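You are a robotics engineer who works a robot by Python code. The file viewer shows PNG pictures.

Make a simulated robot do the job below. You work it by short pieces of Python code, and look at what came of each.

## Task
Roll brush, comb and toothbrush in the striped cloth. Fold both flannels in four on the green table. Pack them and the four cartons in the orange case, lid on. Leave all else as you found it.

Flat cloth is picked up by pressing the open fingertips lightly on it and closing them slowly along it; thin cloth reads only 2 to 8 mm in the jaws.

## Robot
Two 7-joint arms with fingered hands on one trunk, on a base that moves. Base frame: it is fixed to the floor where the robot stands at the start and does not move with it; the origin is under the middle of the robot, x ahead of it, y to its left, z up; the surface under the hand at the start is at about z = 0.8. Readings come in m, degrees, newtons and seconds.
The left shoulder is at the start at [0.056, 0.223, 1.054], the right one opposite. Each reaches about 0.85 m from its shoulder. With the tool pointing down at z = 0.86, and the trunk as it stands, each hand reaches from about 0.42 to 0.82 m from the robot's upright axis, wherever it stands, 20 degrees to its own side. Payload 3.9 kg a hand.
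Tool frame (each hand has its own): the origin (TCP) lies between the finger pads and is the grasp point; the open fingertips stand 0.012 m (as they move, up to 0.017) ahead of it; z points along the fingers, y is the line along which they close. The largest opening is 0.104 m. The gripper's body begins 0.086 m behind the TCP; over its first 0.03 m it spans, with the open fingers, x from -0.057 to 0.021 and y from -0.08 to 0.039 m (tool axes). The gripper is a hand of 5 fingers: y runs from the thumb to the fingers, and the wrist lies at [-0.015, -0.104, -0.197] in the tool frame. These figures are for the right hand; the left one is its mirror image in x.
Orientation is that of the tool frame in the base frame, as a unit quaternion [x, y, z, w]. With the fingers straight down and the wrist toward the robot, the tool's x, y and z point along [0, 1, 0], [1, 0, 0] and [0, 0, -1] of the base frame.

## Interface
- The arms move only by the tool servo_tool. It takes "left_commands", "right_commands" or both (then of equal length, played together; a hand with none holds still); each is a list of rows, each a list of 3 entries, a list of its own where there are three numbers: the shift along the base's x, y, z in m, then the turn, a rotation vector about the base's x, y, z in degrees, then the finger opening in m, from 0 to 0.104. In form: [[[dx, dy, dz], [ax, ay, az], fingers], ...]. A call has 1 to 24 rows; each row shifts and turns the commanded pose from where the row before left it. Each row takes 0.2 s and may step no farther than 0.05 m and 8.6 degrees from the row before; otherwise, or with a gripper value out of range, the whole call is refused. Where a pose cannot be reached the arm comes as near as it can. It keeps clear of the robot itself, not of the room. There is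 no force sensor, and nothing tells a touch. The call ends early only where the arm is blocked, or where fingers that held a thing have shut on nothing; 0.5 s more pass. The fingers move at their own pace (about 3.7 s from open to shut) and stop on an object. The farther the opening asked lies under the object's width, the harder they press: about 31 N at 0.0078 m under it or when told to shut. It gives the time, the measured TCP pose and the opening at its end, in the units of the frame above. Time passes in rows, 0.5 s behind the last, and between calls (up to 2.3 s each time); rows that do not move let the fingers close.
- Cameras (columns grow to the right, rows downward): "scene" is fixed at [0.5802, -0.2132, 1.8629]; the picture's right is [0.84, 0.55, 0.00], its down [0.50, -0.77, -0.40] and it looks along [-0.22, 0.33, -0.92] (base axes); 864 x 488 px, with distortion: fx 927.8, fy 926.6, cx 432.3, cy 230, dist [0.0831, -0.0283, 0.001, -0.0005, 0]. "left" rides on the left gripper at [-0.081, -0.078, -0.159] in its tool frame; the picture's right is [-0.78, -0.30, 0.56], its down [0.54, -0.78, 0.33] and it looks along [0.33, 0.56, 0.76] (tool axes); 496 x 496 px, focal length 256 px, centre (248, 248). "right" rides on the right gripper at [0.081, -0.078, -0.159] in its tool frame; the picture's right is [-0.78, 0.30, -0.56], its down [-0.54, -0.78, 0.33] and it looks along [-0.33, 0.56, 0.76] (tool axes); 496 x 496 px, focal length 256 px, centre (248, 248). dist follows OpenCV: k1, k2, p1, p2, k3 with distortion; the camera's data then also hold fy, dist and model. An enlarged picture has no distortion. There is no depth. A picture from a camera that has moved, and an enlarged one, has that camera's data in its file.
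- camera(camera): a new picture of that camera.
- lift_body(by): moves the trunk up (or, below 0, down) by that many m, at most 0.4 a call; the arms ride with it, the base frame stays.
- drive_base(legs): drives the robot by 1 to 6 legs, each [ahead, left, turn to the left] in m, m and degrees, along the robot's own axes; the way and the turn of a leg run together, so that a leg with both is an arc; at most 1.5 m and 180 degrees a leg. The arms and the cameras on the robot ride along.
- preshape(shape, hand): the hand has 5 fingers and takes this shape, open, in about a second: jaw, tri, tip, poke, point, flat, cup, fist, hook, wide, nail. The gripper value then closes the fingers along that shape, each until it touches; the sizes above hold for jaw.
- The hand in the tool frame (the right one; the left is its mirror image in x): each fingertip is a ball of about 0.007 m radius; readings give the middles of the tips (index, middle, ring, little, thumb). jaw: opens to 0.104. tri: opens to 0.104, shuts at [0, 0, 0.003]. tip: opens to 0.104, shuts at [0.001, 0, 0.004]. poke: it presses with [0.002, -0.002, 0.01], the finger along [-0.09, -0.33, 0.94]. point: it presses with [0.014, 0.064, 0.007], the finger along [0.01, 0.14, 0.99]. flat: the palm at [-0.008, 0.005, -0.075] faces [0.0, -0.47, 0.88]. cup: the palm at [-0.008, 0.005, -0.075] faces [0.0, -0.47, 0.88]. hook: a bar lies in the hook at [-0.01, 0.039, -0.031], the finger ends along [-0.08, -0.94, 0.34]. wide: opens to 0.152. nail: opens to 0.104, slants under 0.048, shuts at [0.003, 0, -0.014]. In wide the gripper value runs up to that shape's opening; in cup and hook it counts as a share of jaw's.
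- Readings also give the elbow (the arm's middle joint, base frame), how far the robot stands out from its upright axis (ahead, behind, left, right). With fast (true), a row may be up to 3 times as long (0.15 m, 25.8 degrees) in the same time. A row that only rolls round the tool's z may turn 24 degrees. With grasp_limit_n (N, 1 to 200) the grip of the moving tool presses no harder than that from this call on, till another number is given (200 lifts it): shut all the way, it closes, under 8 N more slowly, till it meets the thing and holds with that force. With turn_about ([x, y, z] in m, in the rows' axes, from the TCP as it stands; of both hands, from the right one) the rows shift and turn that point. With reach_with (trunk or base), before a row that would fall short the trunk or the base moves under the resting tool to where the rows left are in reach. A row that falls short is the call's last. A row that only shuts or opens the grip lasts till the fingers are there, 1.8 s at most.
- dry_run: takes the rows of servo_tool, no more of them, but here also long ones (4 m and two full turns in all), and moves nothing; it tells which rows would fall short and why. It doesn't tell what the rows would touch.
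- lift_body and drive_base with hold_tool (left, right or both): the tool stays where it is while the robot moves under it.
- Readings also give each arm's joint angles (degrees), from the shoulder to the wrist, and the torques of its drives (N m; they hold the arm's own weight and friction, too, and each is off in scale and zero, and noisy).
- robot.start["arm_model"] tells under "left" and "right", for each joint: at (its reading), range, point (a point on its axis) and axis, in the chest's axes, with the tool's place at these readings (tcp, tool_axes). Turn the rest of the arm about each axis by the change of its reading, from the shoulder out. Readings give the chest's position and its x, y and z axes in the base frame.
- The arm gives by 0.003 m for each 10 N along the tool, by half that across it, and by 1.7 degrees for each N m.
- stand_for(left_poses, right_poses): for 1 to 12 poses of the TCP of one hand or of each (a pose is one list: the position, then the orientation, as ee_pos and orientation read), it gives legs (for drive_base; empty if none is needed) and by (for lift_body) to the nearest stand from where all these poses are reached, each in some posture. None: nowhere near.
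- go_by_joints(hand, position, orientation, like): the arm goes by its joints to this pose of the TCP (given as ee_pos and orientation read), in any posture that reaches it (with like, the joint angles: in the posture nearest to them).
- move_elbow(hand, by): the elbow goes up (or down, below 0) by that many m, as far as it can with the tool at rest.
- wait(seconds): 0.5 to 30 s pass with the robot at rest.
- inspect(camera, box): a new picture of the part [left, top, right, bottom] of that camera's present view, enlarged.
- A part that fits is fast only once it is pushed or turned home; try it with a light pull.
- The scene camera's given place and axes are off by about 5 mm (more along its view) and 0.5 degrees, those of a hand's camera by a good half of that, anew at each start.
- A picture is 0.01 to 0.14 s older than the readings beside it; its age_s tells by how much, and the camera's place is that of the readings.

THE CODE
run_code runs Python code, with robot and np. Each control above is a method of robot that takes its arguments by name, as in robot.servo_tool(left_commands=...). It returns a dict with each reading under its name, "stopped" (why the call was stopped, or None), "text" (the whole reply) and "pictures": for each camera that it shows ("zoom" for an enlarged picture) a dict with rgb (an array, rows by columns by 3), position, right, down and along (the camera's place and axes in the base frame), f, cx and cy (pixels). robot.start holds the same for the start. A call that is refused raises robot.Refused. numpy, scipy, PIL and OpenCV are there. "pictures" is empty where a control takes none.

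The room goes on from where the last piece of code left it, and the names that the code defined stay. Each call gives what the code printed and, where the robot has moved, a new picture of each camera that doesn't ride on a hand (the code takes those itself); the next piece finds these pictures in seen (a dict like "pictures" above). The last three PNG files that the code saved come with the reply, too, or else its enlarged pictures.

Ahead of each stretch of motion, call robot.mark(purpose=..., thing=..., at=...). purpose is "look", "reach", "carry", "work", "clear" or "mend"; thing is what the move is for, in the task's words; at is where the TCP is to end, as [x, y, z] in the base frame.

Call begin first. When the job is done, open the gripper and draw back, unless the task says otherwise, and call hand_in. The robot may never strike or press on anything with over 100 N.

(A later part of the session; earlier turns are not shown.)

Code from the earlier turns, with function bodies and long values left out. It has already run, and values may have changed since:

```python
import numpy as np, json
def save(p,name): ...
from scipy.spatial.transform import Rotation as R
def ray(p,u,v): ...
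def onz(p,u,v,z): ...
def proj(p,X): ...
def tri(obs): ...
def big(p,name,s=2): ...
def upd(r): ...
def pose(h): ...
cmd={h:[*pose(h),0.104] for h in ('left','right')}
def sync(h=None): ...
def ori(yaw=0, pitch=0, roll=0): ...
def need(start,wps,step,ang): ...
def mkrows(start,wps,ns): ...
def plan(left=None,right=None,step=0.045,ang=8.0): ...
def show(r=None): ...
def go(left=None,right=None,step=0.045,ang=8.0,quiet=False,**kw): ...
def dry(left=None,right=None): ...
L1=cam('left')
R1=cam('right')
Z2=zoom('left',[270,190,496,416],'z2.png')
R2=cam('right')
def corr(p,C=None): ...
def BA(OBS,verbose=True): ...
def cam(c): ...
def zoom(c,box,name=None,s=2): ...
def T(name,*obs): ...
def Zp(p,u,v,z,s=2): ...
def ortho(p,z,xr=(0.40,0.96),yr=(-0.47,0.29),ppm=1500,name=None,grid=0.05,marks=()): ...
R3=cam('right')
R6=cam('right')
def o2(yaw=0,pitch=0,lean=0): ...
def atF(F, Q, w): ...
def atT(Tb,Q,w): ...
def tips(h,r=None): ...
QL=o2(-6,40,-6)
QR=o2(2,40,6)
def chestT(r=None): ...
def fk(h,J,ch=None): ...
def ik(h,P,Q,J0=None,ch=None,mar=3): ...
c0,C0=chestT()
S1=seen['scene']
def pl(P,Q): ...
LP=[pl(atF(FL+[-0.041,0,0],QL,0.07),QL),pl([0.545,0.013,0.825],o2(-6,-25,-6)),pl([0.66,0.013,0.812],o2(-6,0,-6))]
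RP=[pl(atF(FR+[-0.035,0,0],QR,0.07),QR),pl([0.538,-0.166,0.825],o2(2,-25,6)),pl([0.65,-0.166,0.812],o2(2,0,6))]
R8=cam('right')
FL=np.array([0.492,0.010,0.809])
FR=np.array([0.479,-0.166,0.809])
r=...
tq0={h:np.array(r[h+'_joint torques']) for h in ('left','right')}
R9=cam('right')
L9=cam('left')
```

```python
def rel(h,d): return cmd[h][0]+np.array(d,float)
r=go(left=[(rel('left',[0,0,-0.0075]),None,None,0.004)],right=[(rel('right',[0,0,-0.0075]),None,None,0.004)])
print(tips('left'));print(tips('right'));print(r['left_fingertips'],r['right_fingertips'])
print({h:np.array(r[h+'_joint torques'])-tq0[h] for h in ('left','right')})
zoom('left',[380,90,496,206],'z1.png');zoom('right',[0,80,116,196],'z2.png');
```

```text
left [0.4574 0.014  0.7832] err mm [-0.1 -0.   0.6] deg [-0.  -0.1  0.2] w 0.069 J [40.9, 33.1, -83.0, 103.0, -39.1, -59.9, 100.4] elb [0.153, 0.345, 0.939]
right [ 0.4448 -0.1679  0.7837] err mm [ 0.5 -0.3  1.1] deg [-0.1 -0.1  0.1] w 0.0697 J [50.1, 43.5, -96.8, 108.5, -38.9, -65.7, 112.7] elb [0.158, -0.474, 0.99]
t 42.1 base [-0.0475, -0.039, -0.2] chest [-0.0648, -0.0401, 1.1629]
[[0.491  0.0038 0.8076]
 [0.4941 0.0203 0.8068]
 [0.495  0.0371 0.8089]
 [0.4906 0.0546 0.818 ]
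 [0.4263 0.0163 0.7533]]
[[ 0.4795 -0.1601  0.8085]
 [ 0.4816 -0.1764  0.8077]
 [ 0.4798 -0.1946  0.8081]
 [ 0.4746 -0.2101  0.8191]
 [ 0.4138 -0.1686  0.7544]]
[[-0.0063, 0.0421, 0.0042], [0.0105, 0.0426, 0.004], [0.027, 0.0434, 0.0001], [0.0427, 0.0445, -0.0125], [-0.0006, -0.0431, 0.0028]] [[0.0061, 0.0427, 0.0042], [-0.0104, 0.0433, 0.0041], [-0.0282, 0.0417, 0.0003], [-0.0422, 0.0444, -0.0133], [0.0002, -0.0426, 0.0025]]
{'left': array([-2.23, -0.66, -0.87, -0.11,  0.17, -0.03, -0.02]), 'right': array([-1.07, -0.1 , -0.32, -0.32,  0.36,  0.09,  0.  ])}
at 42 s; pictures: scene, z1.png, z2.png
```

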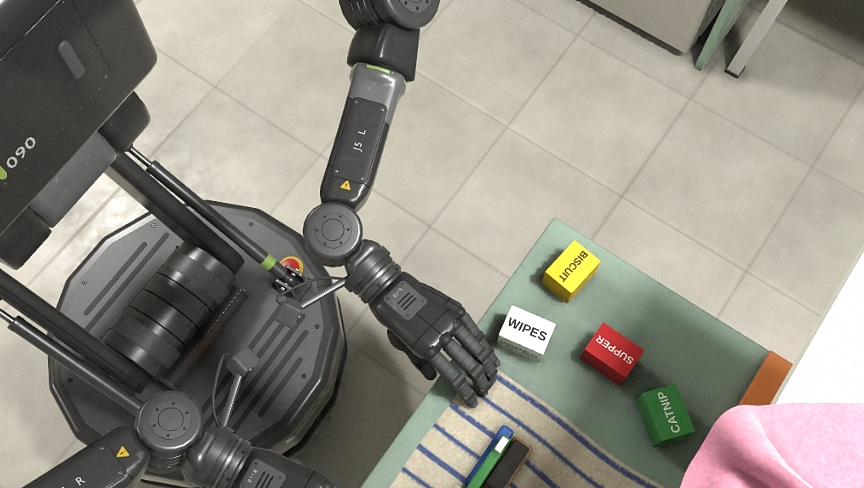

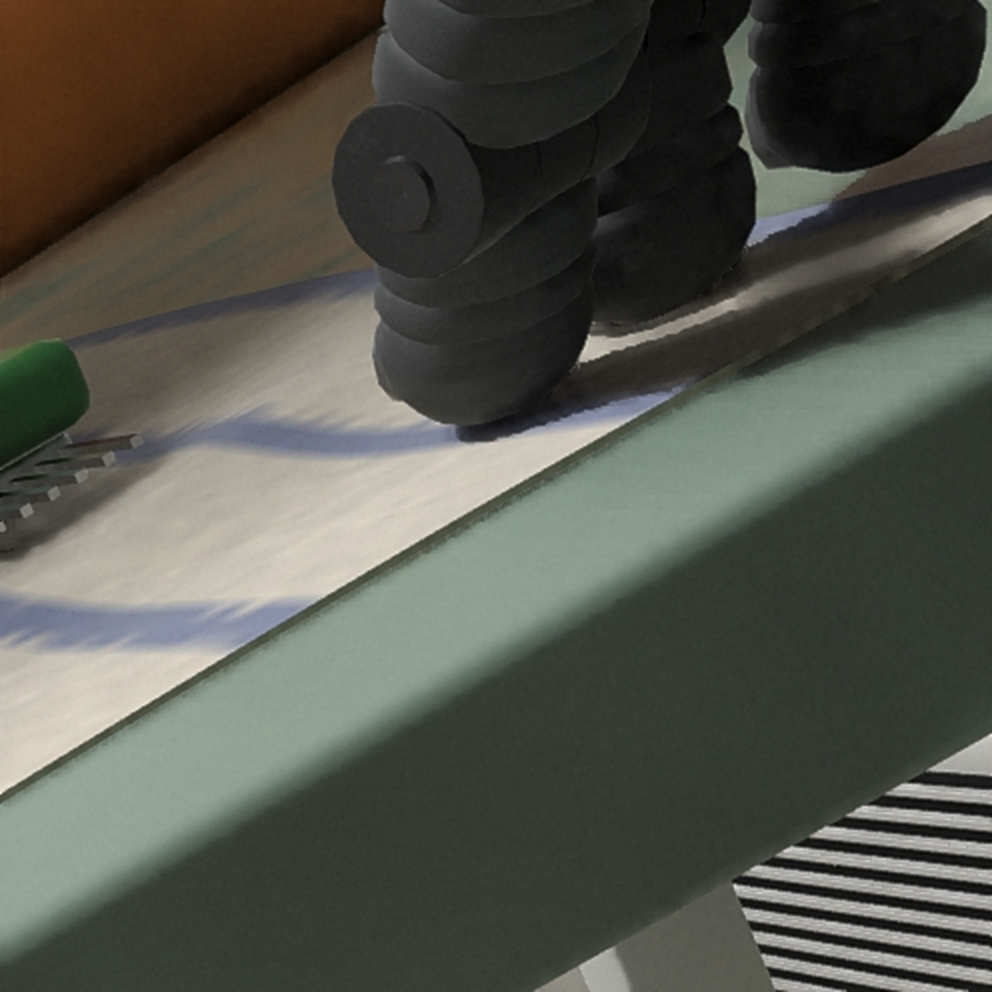

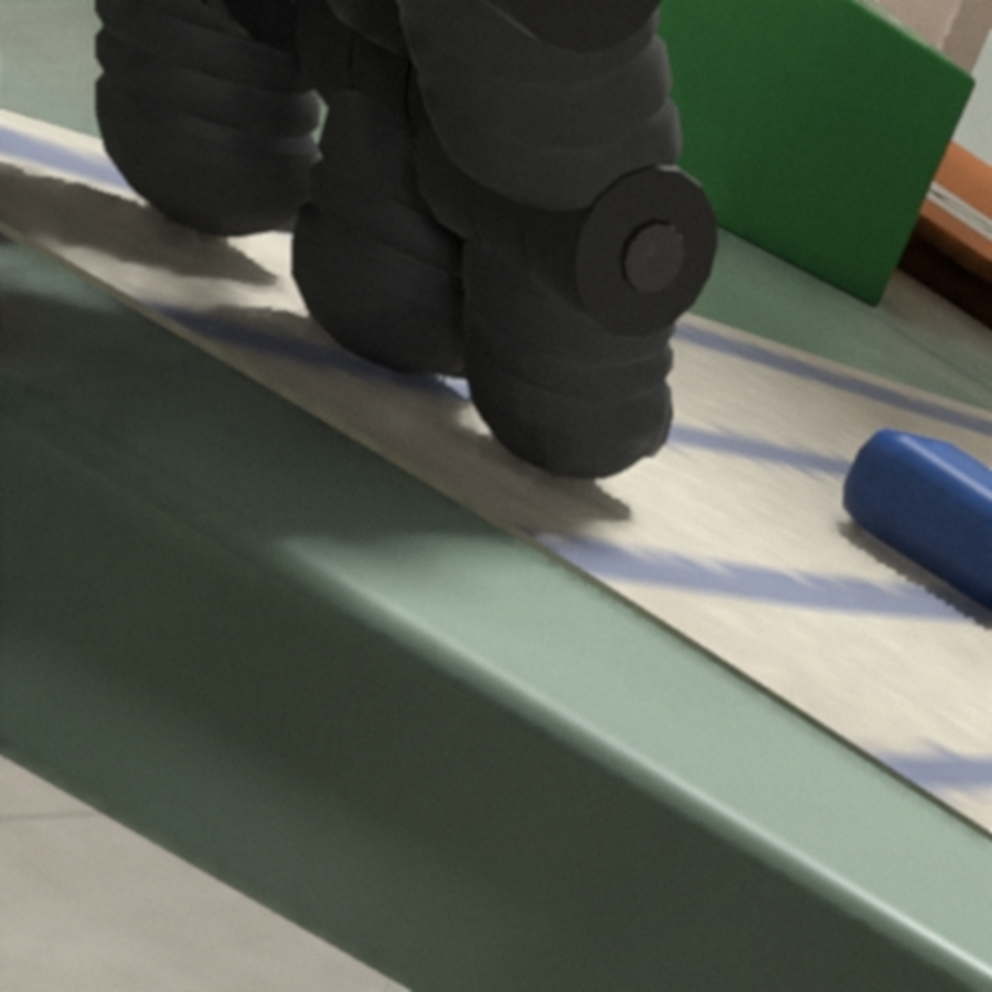

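```python
robot.mark(purpose="work",thing="striped cloth",at=list(rel('right',[-0.037,0,-0.002])))
r=go(left=[(rel('left',[0,0,-0.0018]),None,None),(rel('left',[-0.042,0,-0.0018]),None,None,0.008)],right=[(rel('right',[0,0,-0.002]),None,None),(rel('right',[-0.037,0,-0.002]),None,None,0.008)])
print(tips('left'));print(tips('right'));print(r['left_fingertips'],r['right_fingertips'])
print({h:np.array(r[h+'_joint torques'])-tq0[h] for h in ('left','right')})
big(cam('right'),'right.png');big(cam('left'),'left.png')
```

```text
left [0.4152 0.0137 0.7828] err mm [-0.3 -0.3  2. ] deg [ 0.  -0.4  0.3] w 0.0693 J [37.4, 35.0, -84.9, 109.2, -42.6, -64.9, 100.0] elb [0.136, 0.355, 0.932]
right [ 0.4079 -0.1673  0.7836] err mm [0.6 0.3 3. ] deg [-0.  -0.6  0.1] w 0.0709 J [47.5, 45.2, -98.8, 113.7, -42.3, -70.5, 112.4] elb [0.145, -0.482, 0.985]
t 44.1 base [-0.0475, -0.039, -0.2] chest [-0.0651, -0.04, 1.1626]
[[0.4487 0.0036 0.8074]
 [0.4518 0.0201 0.8065]
 [0.4527 0.0369 0.8087]
 [0.4482 0.0543 0.8177]
 [0.3842 0.016  0.7528]]
[[ 0.4429 -0.1594  0.8078]
 [ 0.4445 -0.1759  0.8078]
 [ 0.4427 -0.194   0.8083]
 [ 0.4375 -0.2096  0.8192]
 [ 0.3771 -0.168   0.754 ]]
[[-0.0063, 0.0421, 0.0042], [0.0105, 0.0426, 0.004], [0.027, 0.0434, 0.0001], [0.0427, 0.0445, -0.0125], [-0.0006, -0.0431, 0.0028]] [[0.0061, 0.0425, 0.0052], [-0.0104, 0.0433, 0.0041], [-0.0282, 0.0417, 0.0003], [-0.0422, 0.0444, -0.0133], [0.0002, -0.0426, 0.0025]]
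{'left': array([-5.27,  0.58, -3.07, -0.13,  0.74, -0.08, -0.05]), 'right': array([-3.12,  0.64, -2.37, -0.39,  0.93,  0.22, -0.03])}
at 45 s; pictures: scene, right.png, left.png
```

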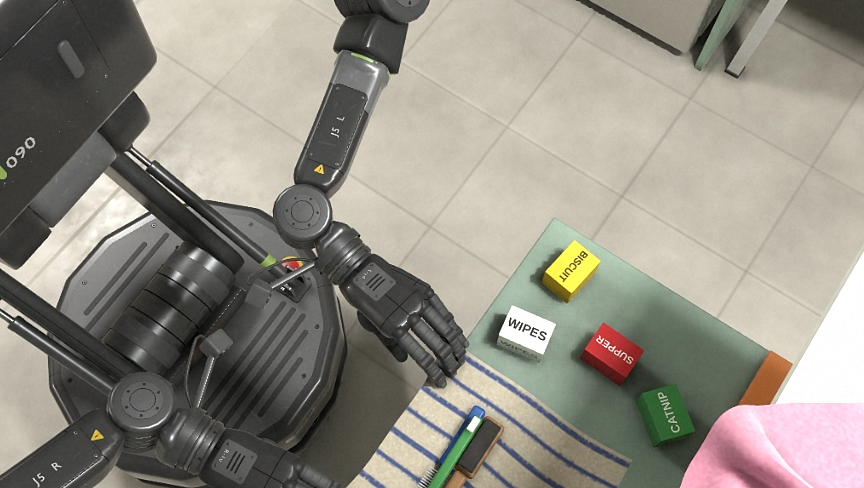

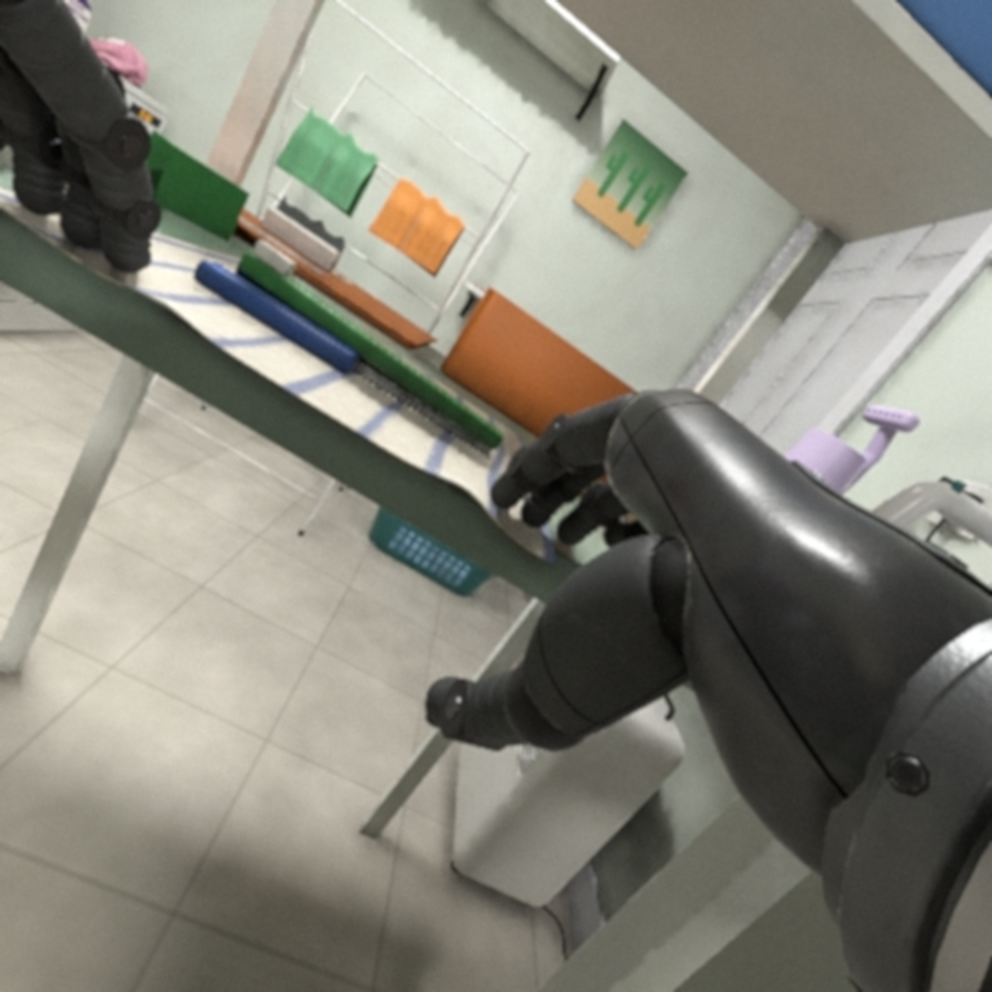

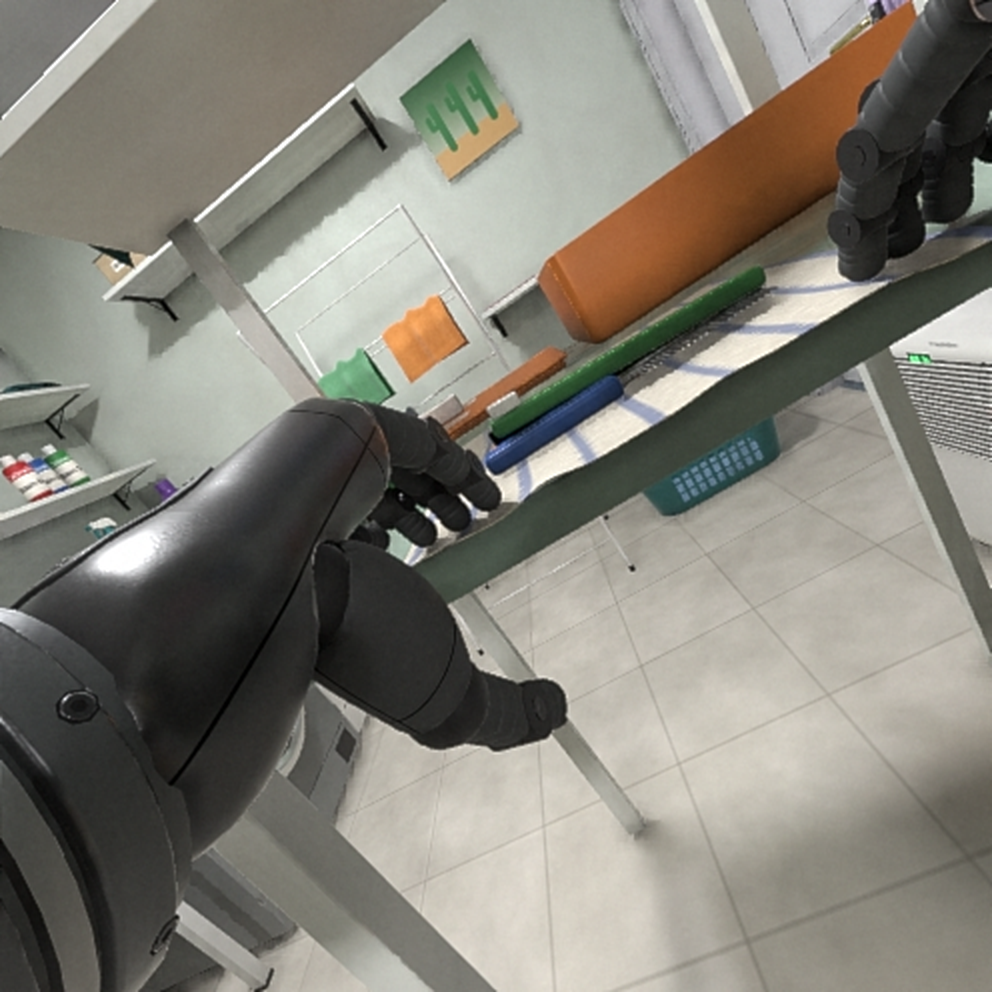

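```python
def Fcmd(h): 
    P,Q,w=cmd[h]; return P+Q.apply([0,w/2+0.007,0.004])
def closeF(h,w1,dF=(0,0,0),dw=0.005):
    P,Q,w0=cmd[h];F=Fcmd(h); n=int(np.ceil(abs(w0-w1)/dw)); out=[]
    for i in range(1,n+1):
        w=w0+(w1-w0)*i/n
        out.append((atF(F+np.array(dF)*min(1,i/2),Q,w),Q,w))
    return out
wl=closeF('left',0.005,(-0.001,0,0.003));wr=closeF('right',0.005,(-0.001,0,0.003))
r=go(left=wl+[(None,None,0.0)],right=wr+[(None,None,0.0)],grasp_limit_n=20)
print(tips('left'));print(tips('right'));print(r['left_fingertips'],r['right_fingertips'])
big(cam('right'),'right.png');big(cam('left'),'left.png')
```

```text
left [0.4392 0.0104 0.8075] err mm [-0.1 -1.   2.9] deg [ 0.2 -0.3  0.1] w 0.0036 J [41.6, 34.6, -83.6, 109.7, -37.0, -64.3, 96.9] elb [0.153, 0.353, 0.943]
right [ 0.4307 -0.1666  0.8066] err mm [-0.5  0.2  2.2] deg [ 0.  -0.2  0. ] w 0.0032 J [51.6, 45.5, -97.3, 114.6, -37.0, -68.7, 109.9] elb [0.156, -0.483, 0.998]
t 49.0 base [-0.0475, -0.039, -0.2] chest [-0.065, -0.0402, 1.162]
[[0.4458 0.0039 0.8104]
 [0.4478 0.0207 0.8084]
 [0.4477 0.0369 0.8082]
 [0.4417 0.0538 0.8164]
 [0.4359 0.0098 0.8024]]
[[ 0.4377 -0.1603  0.8084]
 [ 0.4423 -0.1765  0.8091]
 [ 0.436  -0.1941  0.8079]
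 [ 0.4309 -0.2105  0.8147]
 [ 0.4282 -0.1657  0.8035]]
[[-0.0055, 0.0074, 0.0031], [0.0115, 0.0063, 0.003], [0.0274, 0.0048, 0.0004], [0.0424, 0.0042, -0.0124], [-0.0008, -0.0058, 0.0019]] [[0.0057, 0.0067, 0.0039], [-0.0108, 0.0102, 0.0043], [-0.0277, 0.0041, -0.0011], [-0.0429, 0.0042, -0.0116], [0.0009, -0.0039, 0.0009]]
at 49 s; pictures: scene, right.png, left.png
```

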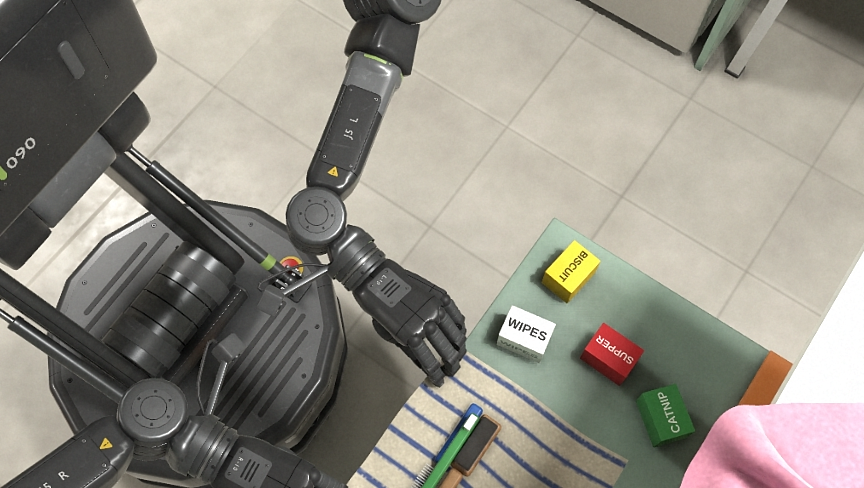

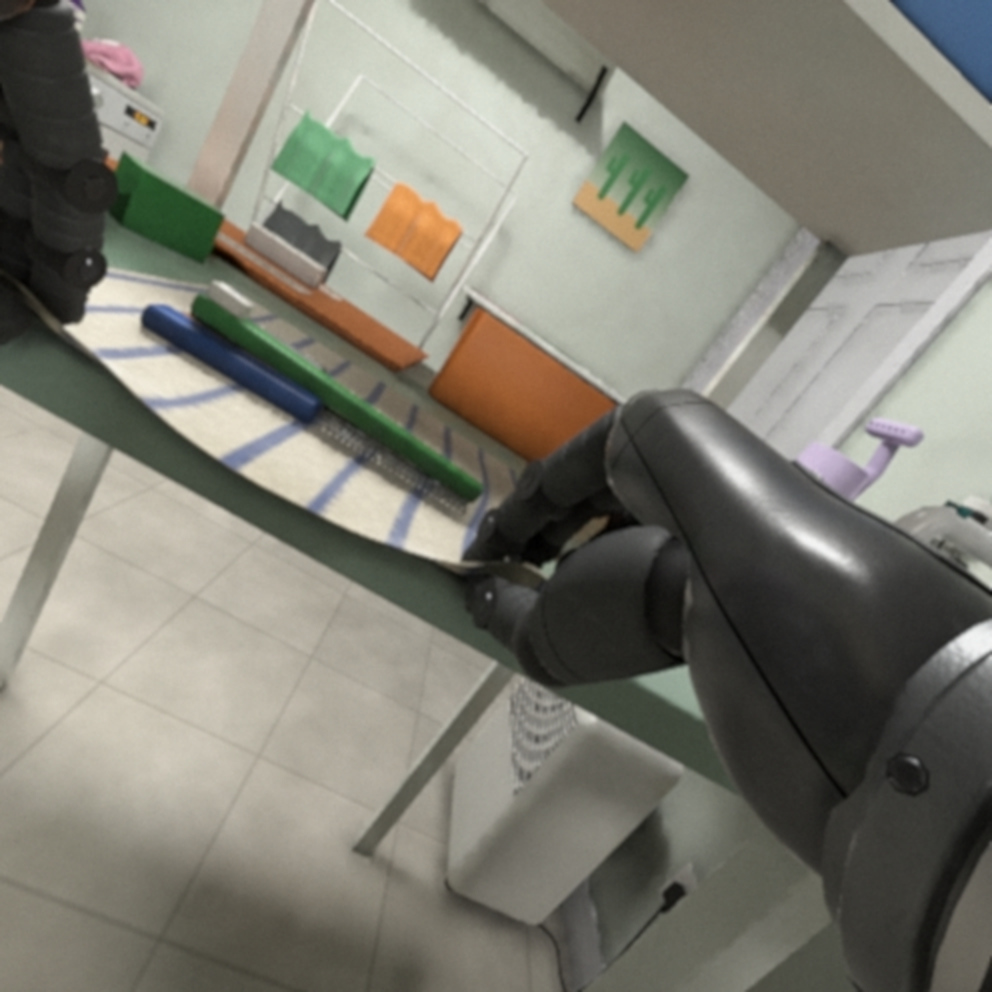

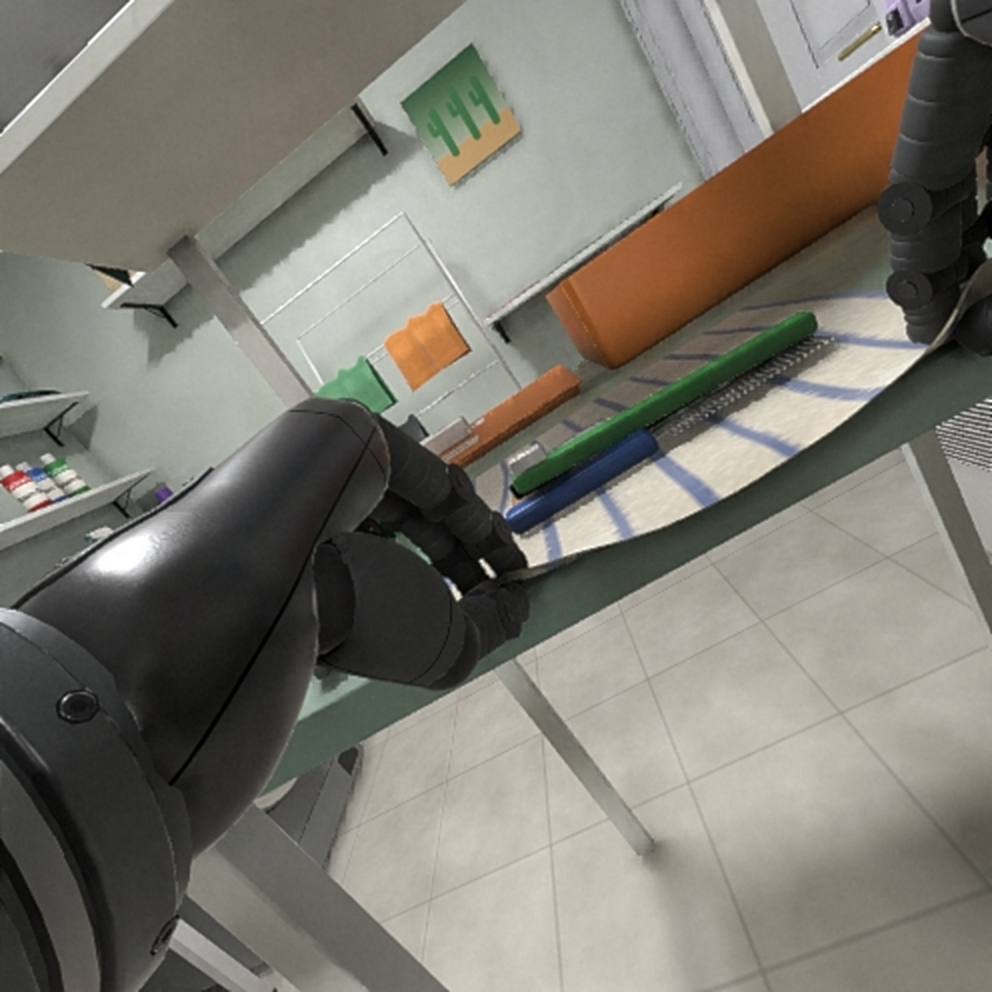

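```python
xb={'left':0.487,'right':0.480};yy={'left':0.011,'right':-0.167};yw={'left':-6,'right':2};ln={'left':-6,'right':6}
arc=[(-0.043,0.826,32),(-0.026,0.843,17),(0.0,0.851,2),(0.016,0.848,-12),(0.029,0.842,-25)]
W={h:[([xb[h]+dx,yy[h],z],o2(yw[h],p,ln[h]),None) for dx,z,p in arc] for h in xb}
robot.mark(purpose="work",thing="striped cloth",at=W['right'][-1][0])
r=go(**W,step=0.015)
print(tips('left'));print(tips('right'))
big(cam('right'),'right.png');big(cam('left'),'left.png')
```

```text
left [0.5163 0.0112 0.8422] err mm [0.3 0.2 0.2] deg [ 0.  -0.3 -0.2] w 0.0 J [72.9, 15.3, -71.7, 64.5, 62.9, -80.1, 42.8] elb [0.279, 0.251, 1.058]
right [ 0.5095 -0.1663  0.8419] err mm [ 0.5  0.7 -0.1] deg [ 0.3 -0.1 -0.2] w 0.0 J [81.5, 28.0, -88.6, 72.3, 76.7, -70.7, 47.0] elb [0.268, -0.399, 1.103]
t 52.3 base [-0.0475, -0.039, -0.2] chest [-0.0622, -0.0402, 1.1624]
[[0.5203 0.0035 0.8369]
 [0.5172 0.0217 0.837 ]
 [0.518  0.0381 0.8407]
 [0.5258 0.0547 0.848 ]
 [0.5145 0.0095 0.842 ]]
[[ 0.5132 -0.1576  0.8363]
 [ 0.5129 -0.1762  0.8356]
 [ 0.5133 -0.1932  0.8391]
 [ 0.5163 -0.2093  0.847 ]
 [ 0.5098 -0.1652  0.8414]]
at 52 s; pictures: scene, right.png, left.png
```

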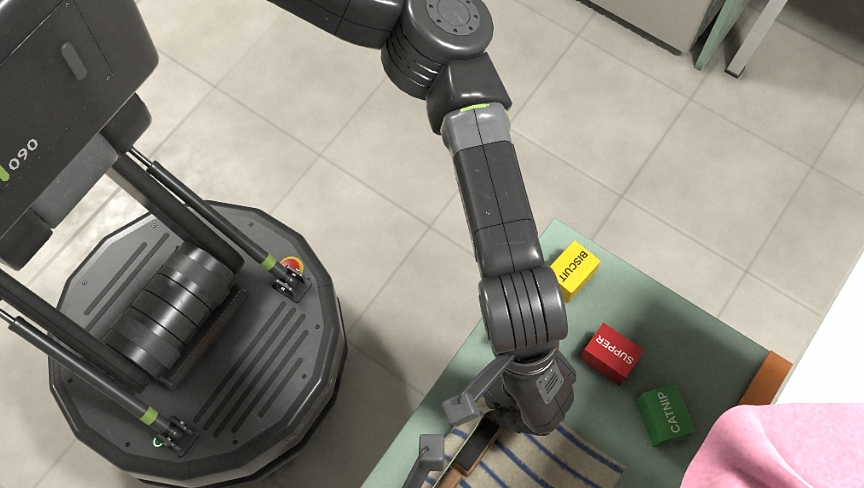

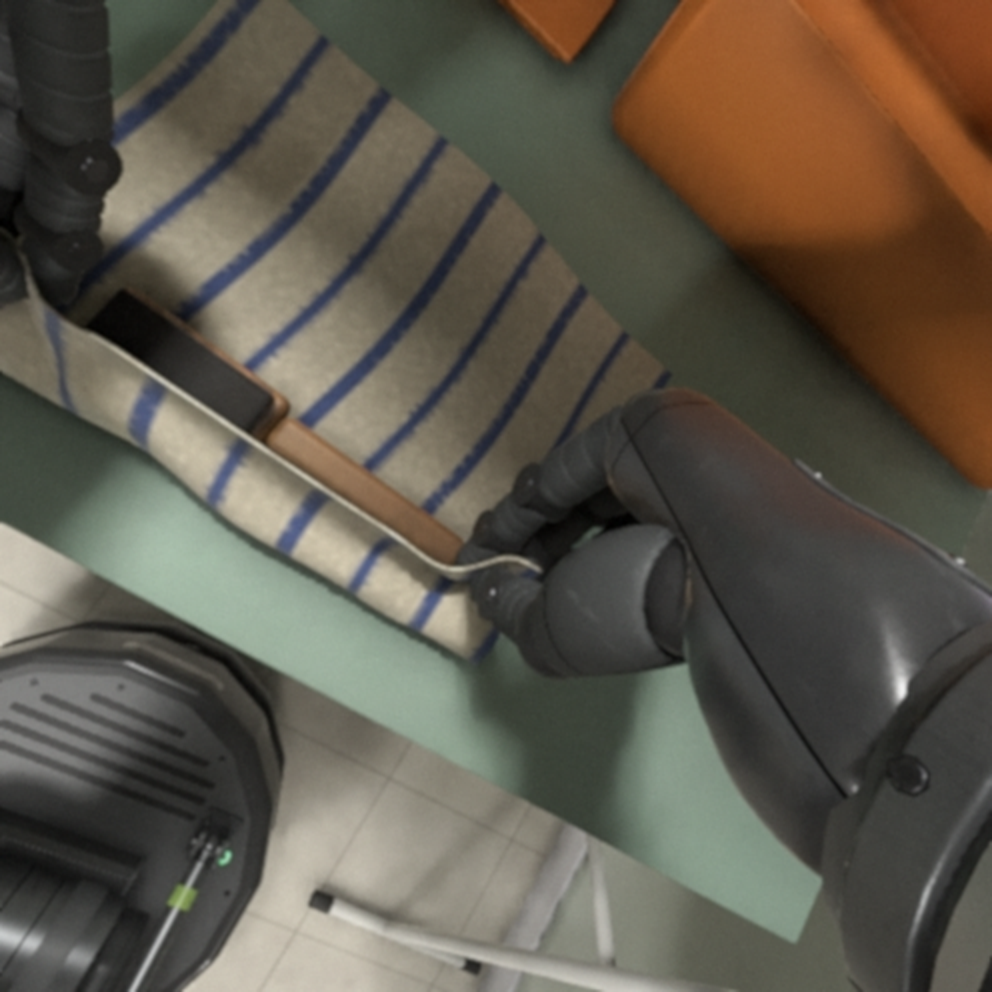

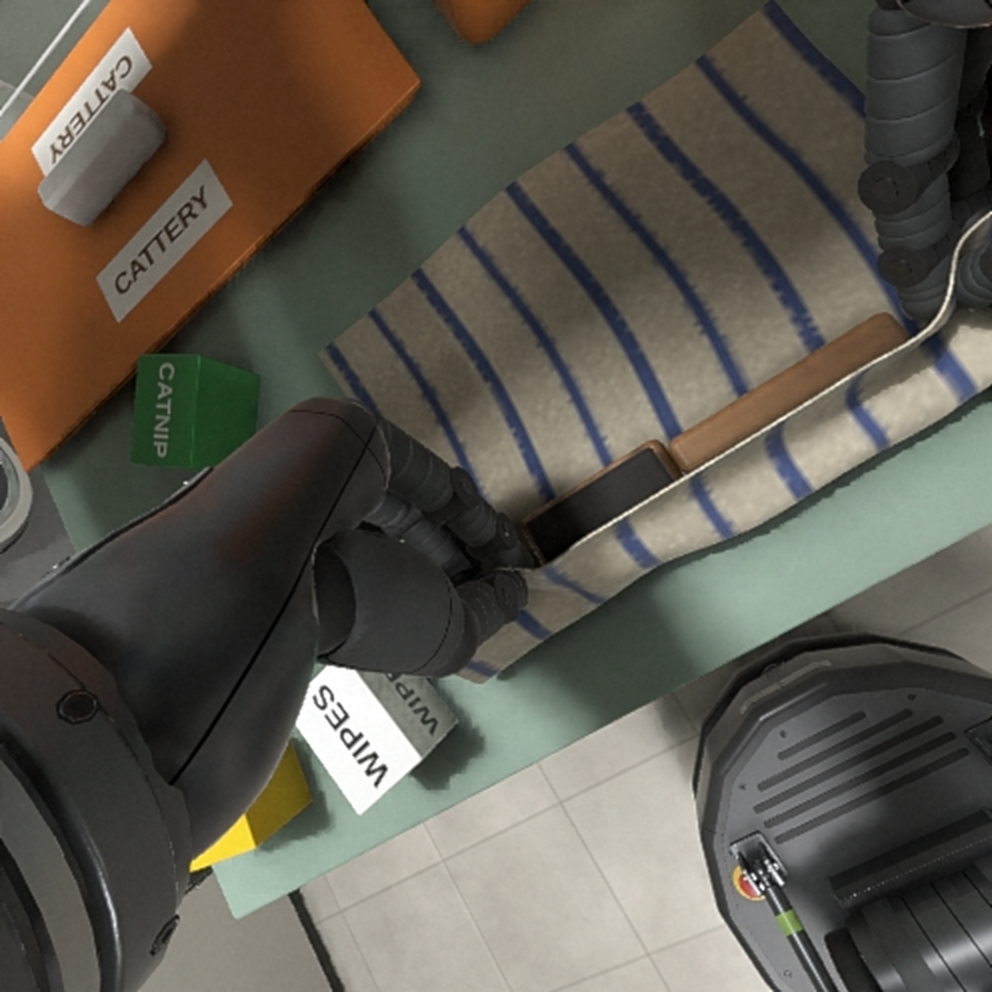

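```python
arc=[(0.042,0.840,-31),(0.054,0.835,-36)]
W={h:[([xb[h]+dx,yy[h],z],o2(yw[h],p,ln[h]),None) for dx,z,p in arc] for h in xb}
robot.mark(purpose="work",thing="striped cloth",at=W['right'][-1][0])
r=go(**W,step=0.008)
print(tips('left'));print(tips('right'))
Ra=cam('right');La=cam('left');big(Ra,'right.png');big(La,'left.png')
ortho(La,0.802,(0.42,0.74),(-0.24,0.10),2500,'o1.png',0.02);
```

```text
left [0.5411 0.0108 0.8351] err mm [ 0.1 -0.2  0.1] deg [ 0.2 -0.2  0.1] w 0.0 J [78.1, -0.4, -69.9, 28.2, 69.3, -83.2, 24.0] elb [0.294, 0.162, 1.085]
right [ 0.5338 -0.1667  0.8358] err mm [-0.2  0.3  0.8] deg [ 0.3 -0.2 -0.3] w 0.0 J [81.4, 15.4, -86.3, 44.5, 85.6, -79.0, 30.4] elb [0.29, -0.331, 1.099]
t 54.4 base [-0.0475, -0.039, -0.2] chest [-0.0616, -0.0402, 1.1624]
[[0.5445 0.0044 0.8286]
 [0.541  0.0214 0.8301]
 [0.5424 0.0378 0.8339]
 [0.5515 0.0542 0.84  ]
 [0.5395 0.0086 0.8355]]
[[ 0.5364 -0.1581  0.8295]
 [ 0.5359 -0.1766  0.8291]
 [ 0.537  -0.1936  0.8325]
 [ 0.5414 -0.2097  0.8398]
 [ 0.534  -0.1656  0.8353]]
at 54 s; pictures: scene, right.png, left.png, o1.png
```

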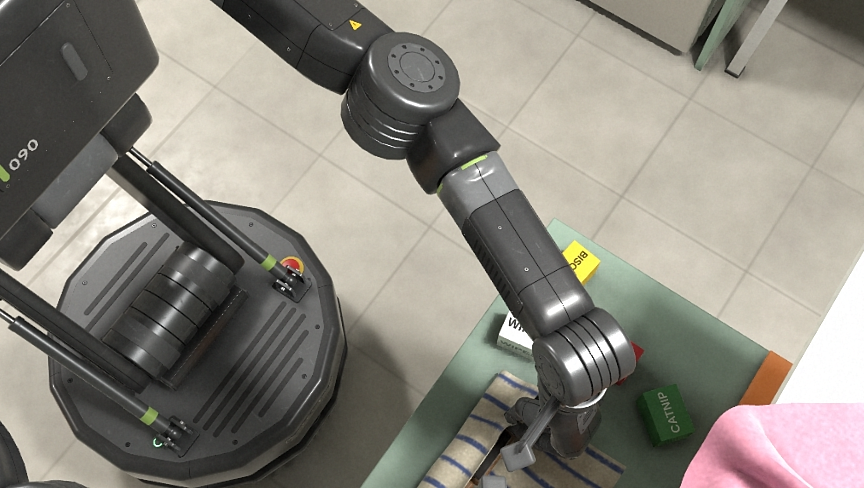

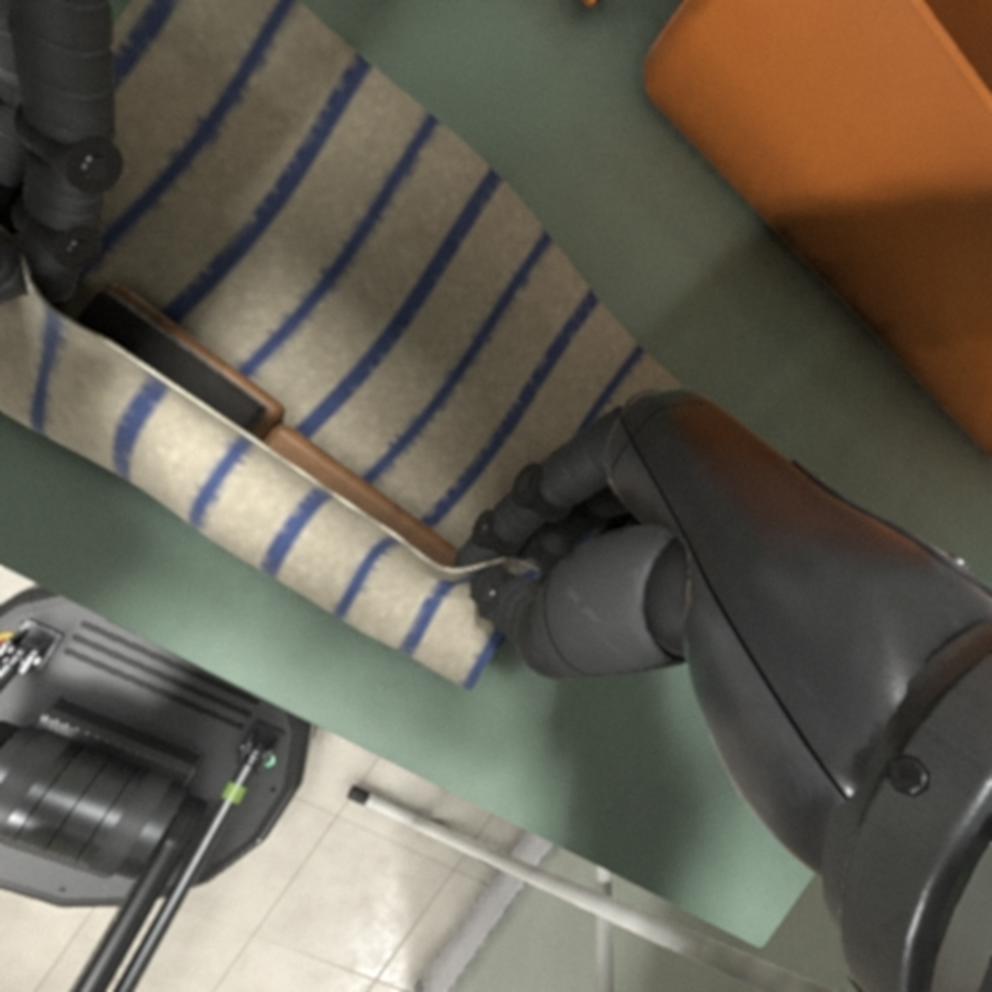

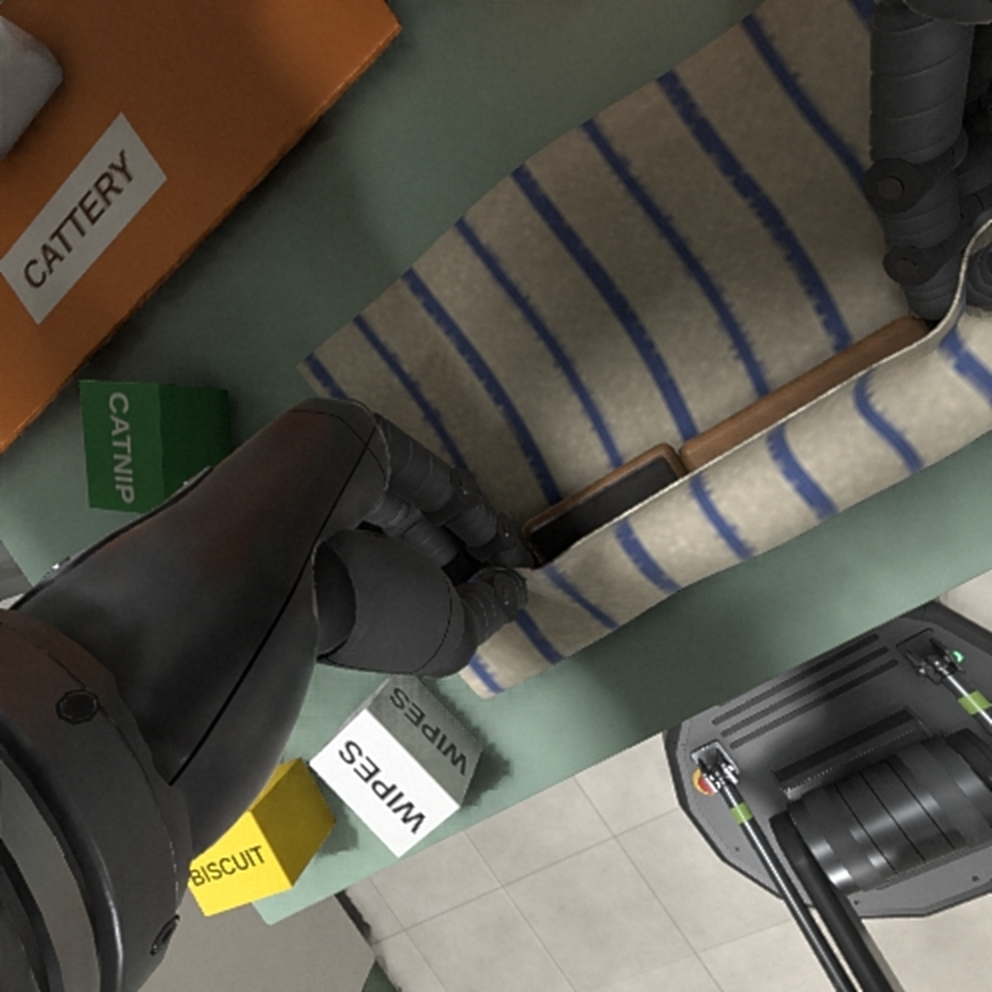

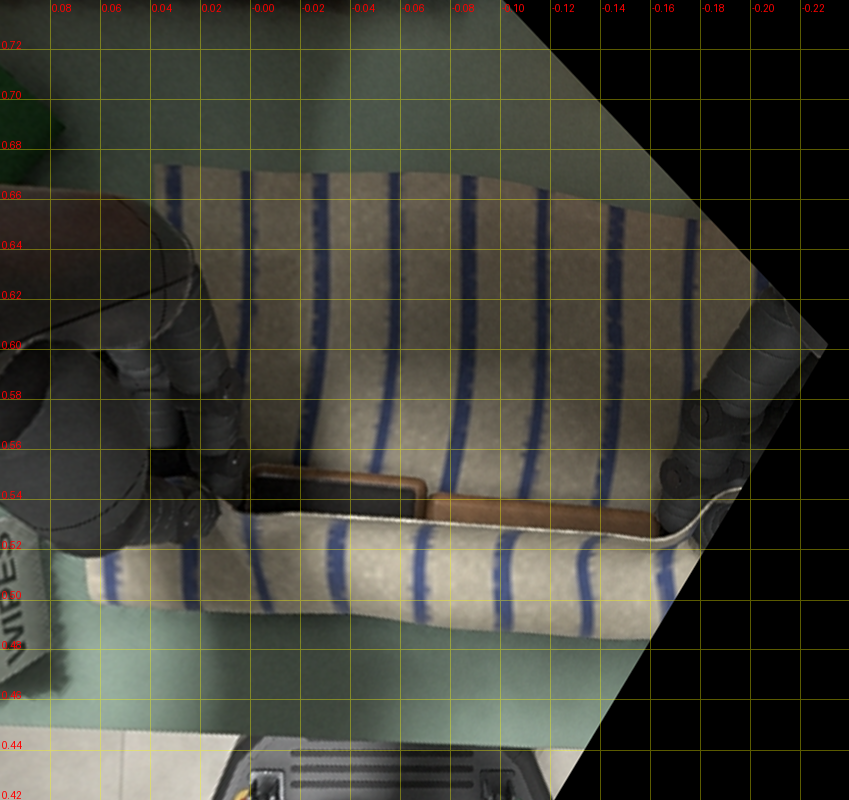

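```python
T('edge stripe4',(La,696,478,2),(Ra,243,441,2))
T('edge stripe5',(La,776,433,2),(Ra,322,491,2))
T('edge stripe3',(La,624,522,2),(Ra,160,382,2))
T('brush head corner',(La,671,441,2),(Ra,286,410,2))
T('far edge stripe4',(La,520,166,2),(Ra,494,170,2))
zoom('scene',[400,340,640,488],'z1.png');zoom('left',[210,200,400,390],'z2.png');zoom('right',[130,200,300,370],'z3.png');
```

```text
edge stripe4 [ 0.5346 -0.0691  0.8338] [[0.3, 0.4], [0.3, -0.4]]
edge stripe5 [ 0.5319 -0.0984  0.829 ] [[-0.4, -0.6], [-0.4, 0.5]]
edge stripe3 [ 0.5375 -0.0411  0.8381] [[-0.3, -0.4], [-0.3, 0.4]]
brush head corner [ 0.5481 -0.0714  0.8113] [[-0.2, -0.3], [-0.2, 0.3]]
far edge stripe4 [ 0.6649 -0.0877  0.8135] [[-0.5, -0.9], [-0.5, 0.8]]
at 54 s; pictures: z1.png, z2.png, z3.png
```

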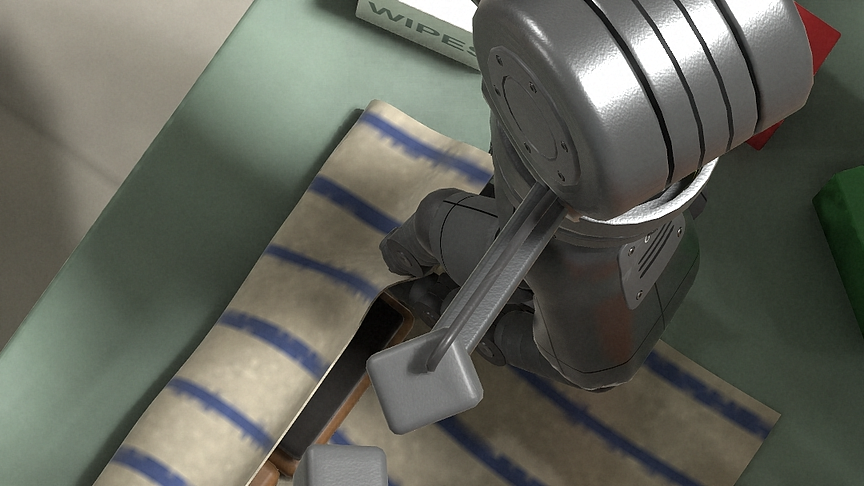

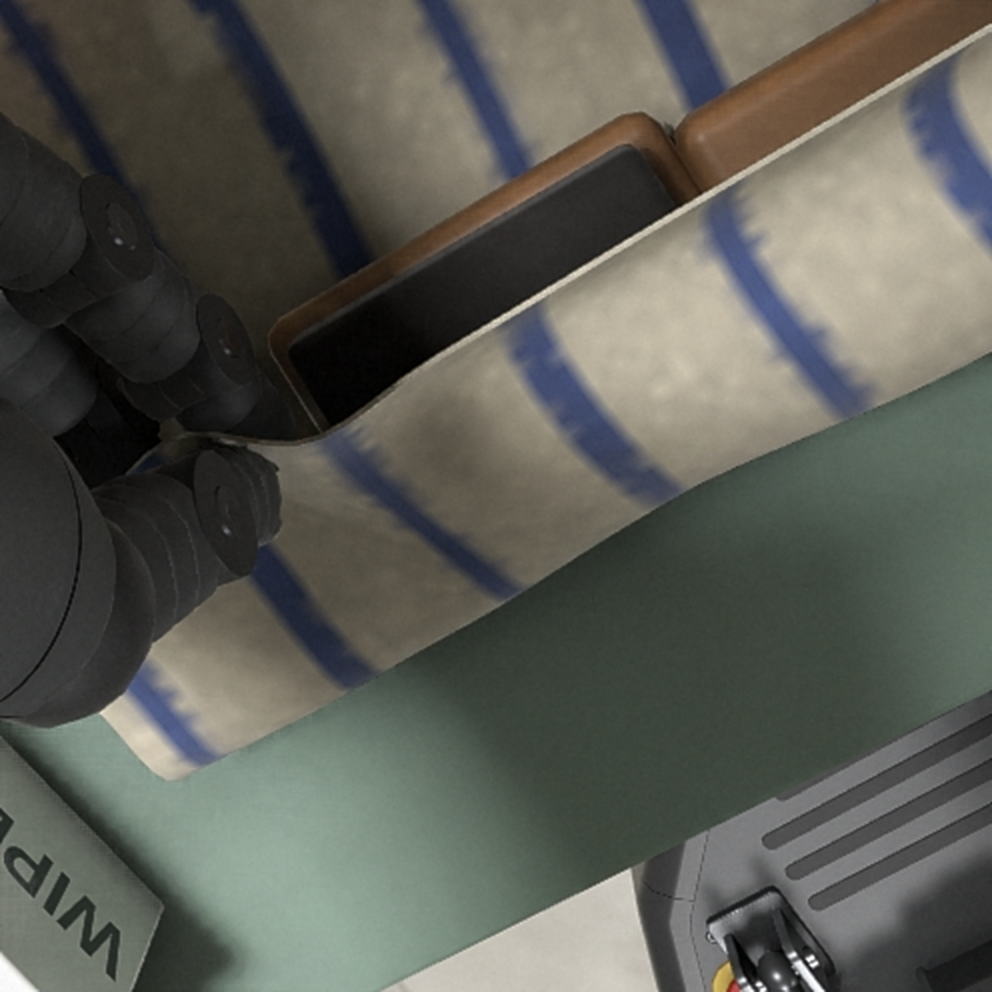

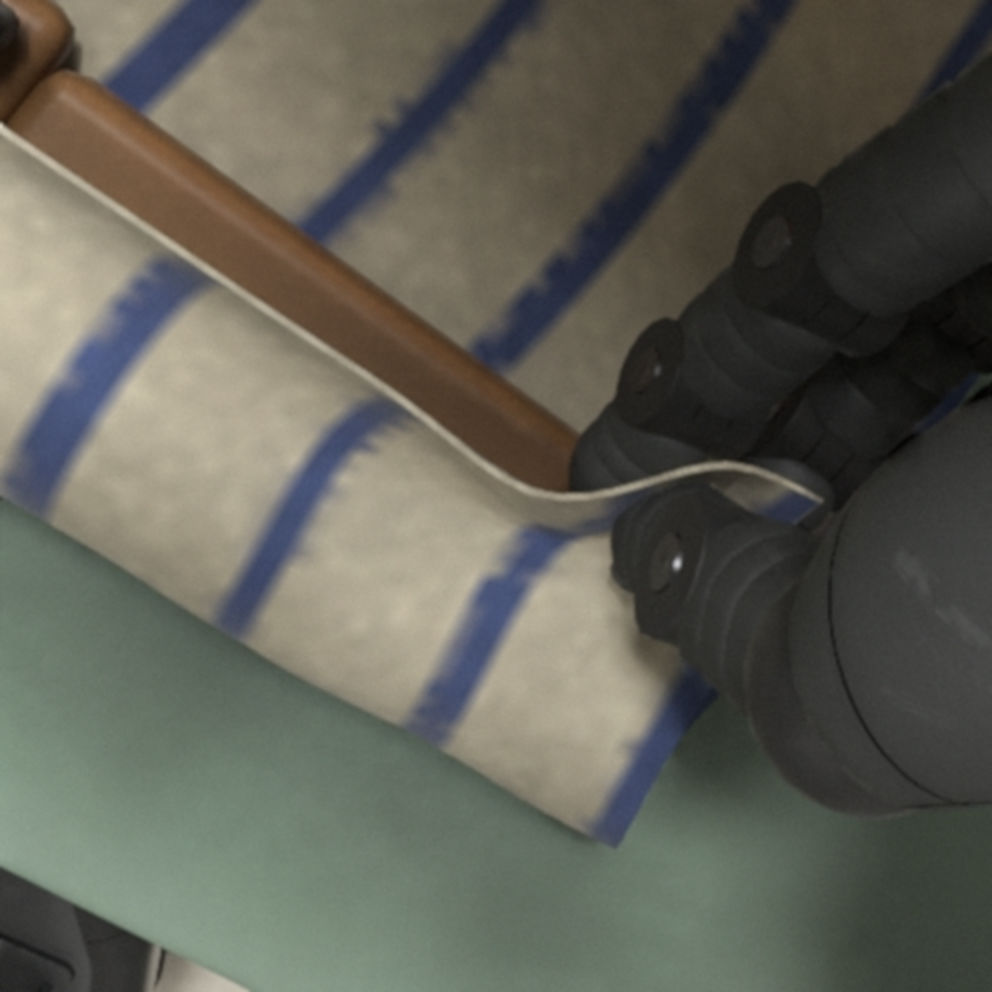

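```python
robot.mark(purpose="clear",thing="striped cloth",at=[0.59,-0.17,0.85])
r=go(right=[([0.541,-0.167,0.833],None,0.012,None,2),([0.552,-0.167,0.834],None,0.022,None,2),([0.572,-0.168,0.84],o2(2,-25,6),0.03,None,2),([0.60,-0.170,0.855],o2(2,-10,6),0.034)])
Ra=cam('right');La=cam('left');big(Ra,'right.png');big(La,'left.png')
```

```text
left [0.5411 0.011  0.8347] err mm [ 0.1  0.  -0.3] deg [ 0.3 -0.1 -0. ] w 0.0 J [78.0, -0.6, -69.9, 27.7, 69.3, -83.1, 23.7] elb [0.293, 0.161, 1.085]
right [ 0.6002 -0.1701  0.8552] err mm [ 0.2 -0.1  0.2] deg [ 0.  -0.  -0.1] w 0.034 J [83.5, 23.2, -90.8, 60.3, 71.1, -57.2, 43.0] elb [0.28, -0.374, 1.112]
t 56.7 base [-0.0475, -0.039, -0.2] chest [-0.0617, -0.0404, 1.1632]
at 57 s; pictures: scene, right.png, left.png
```

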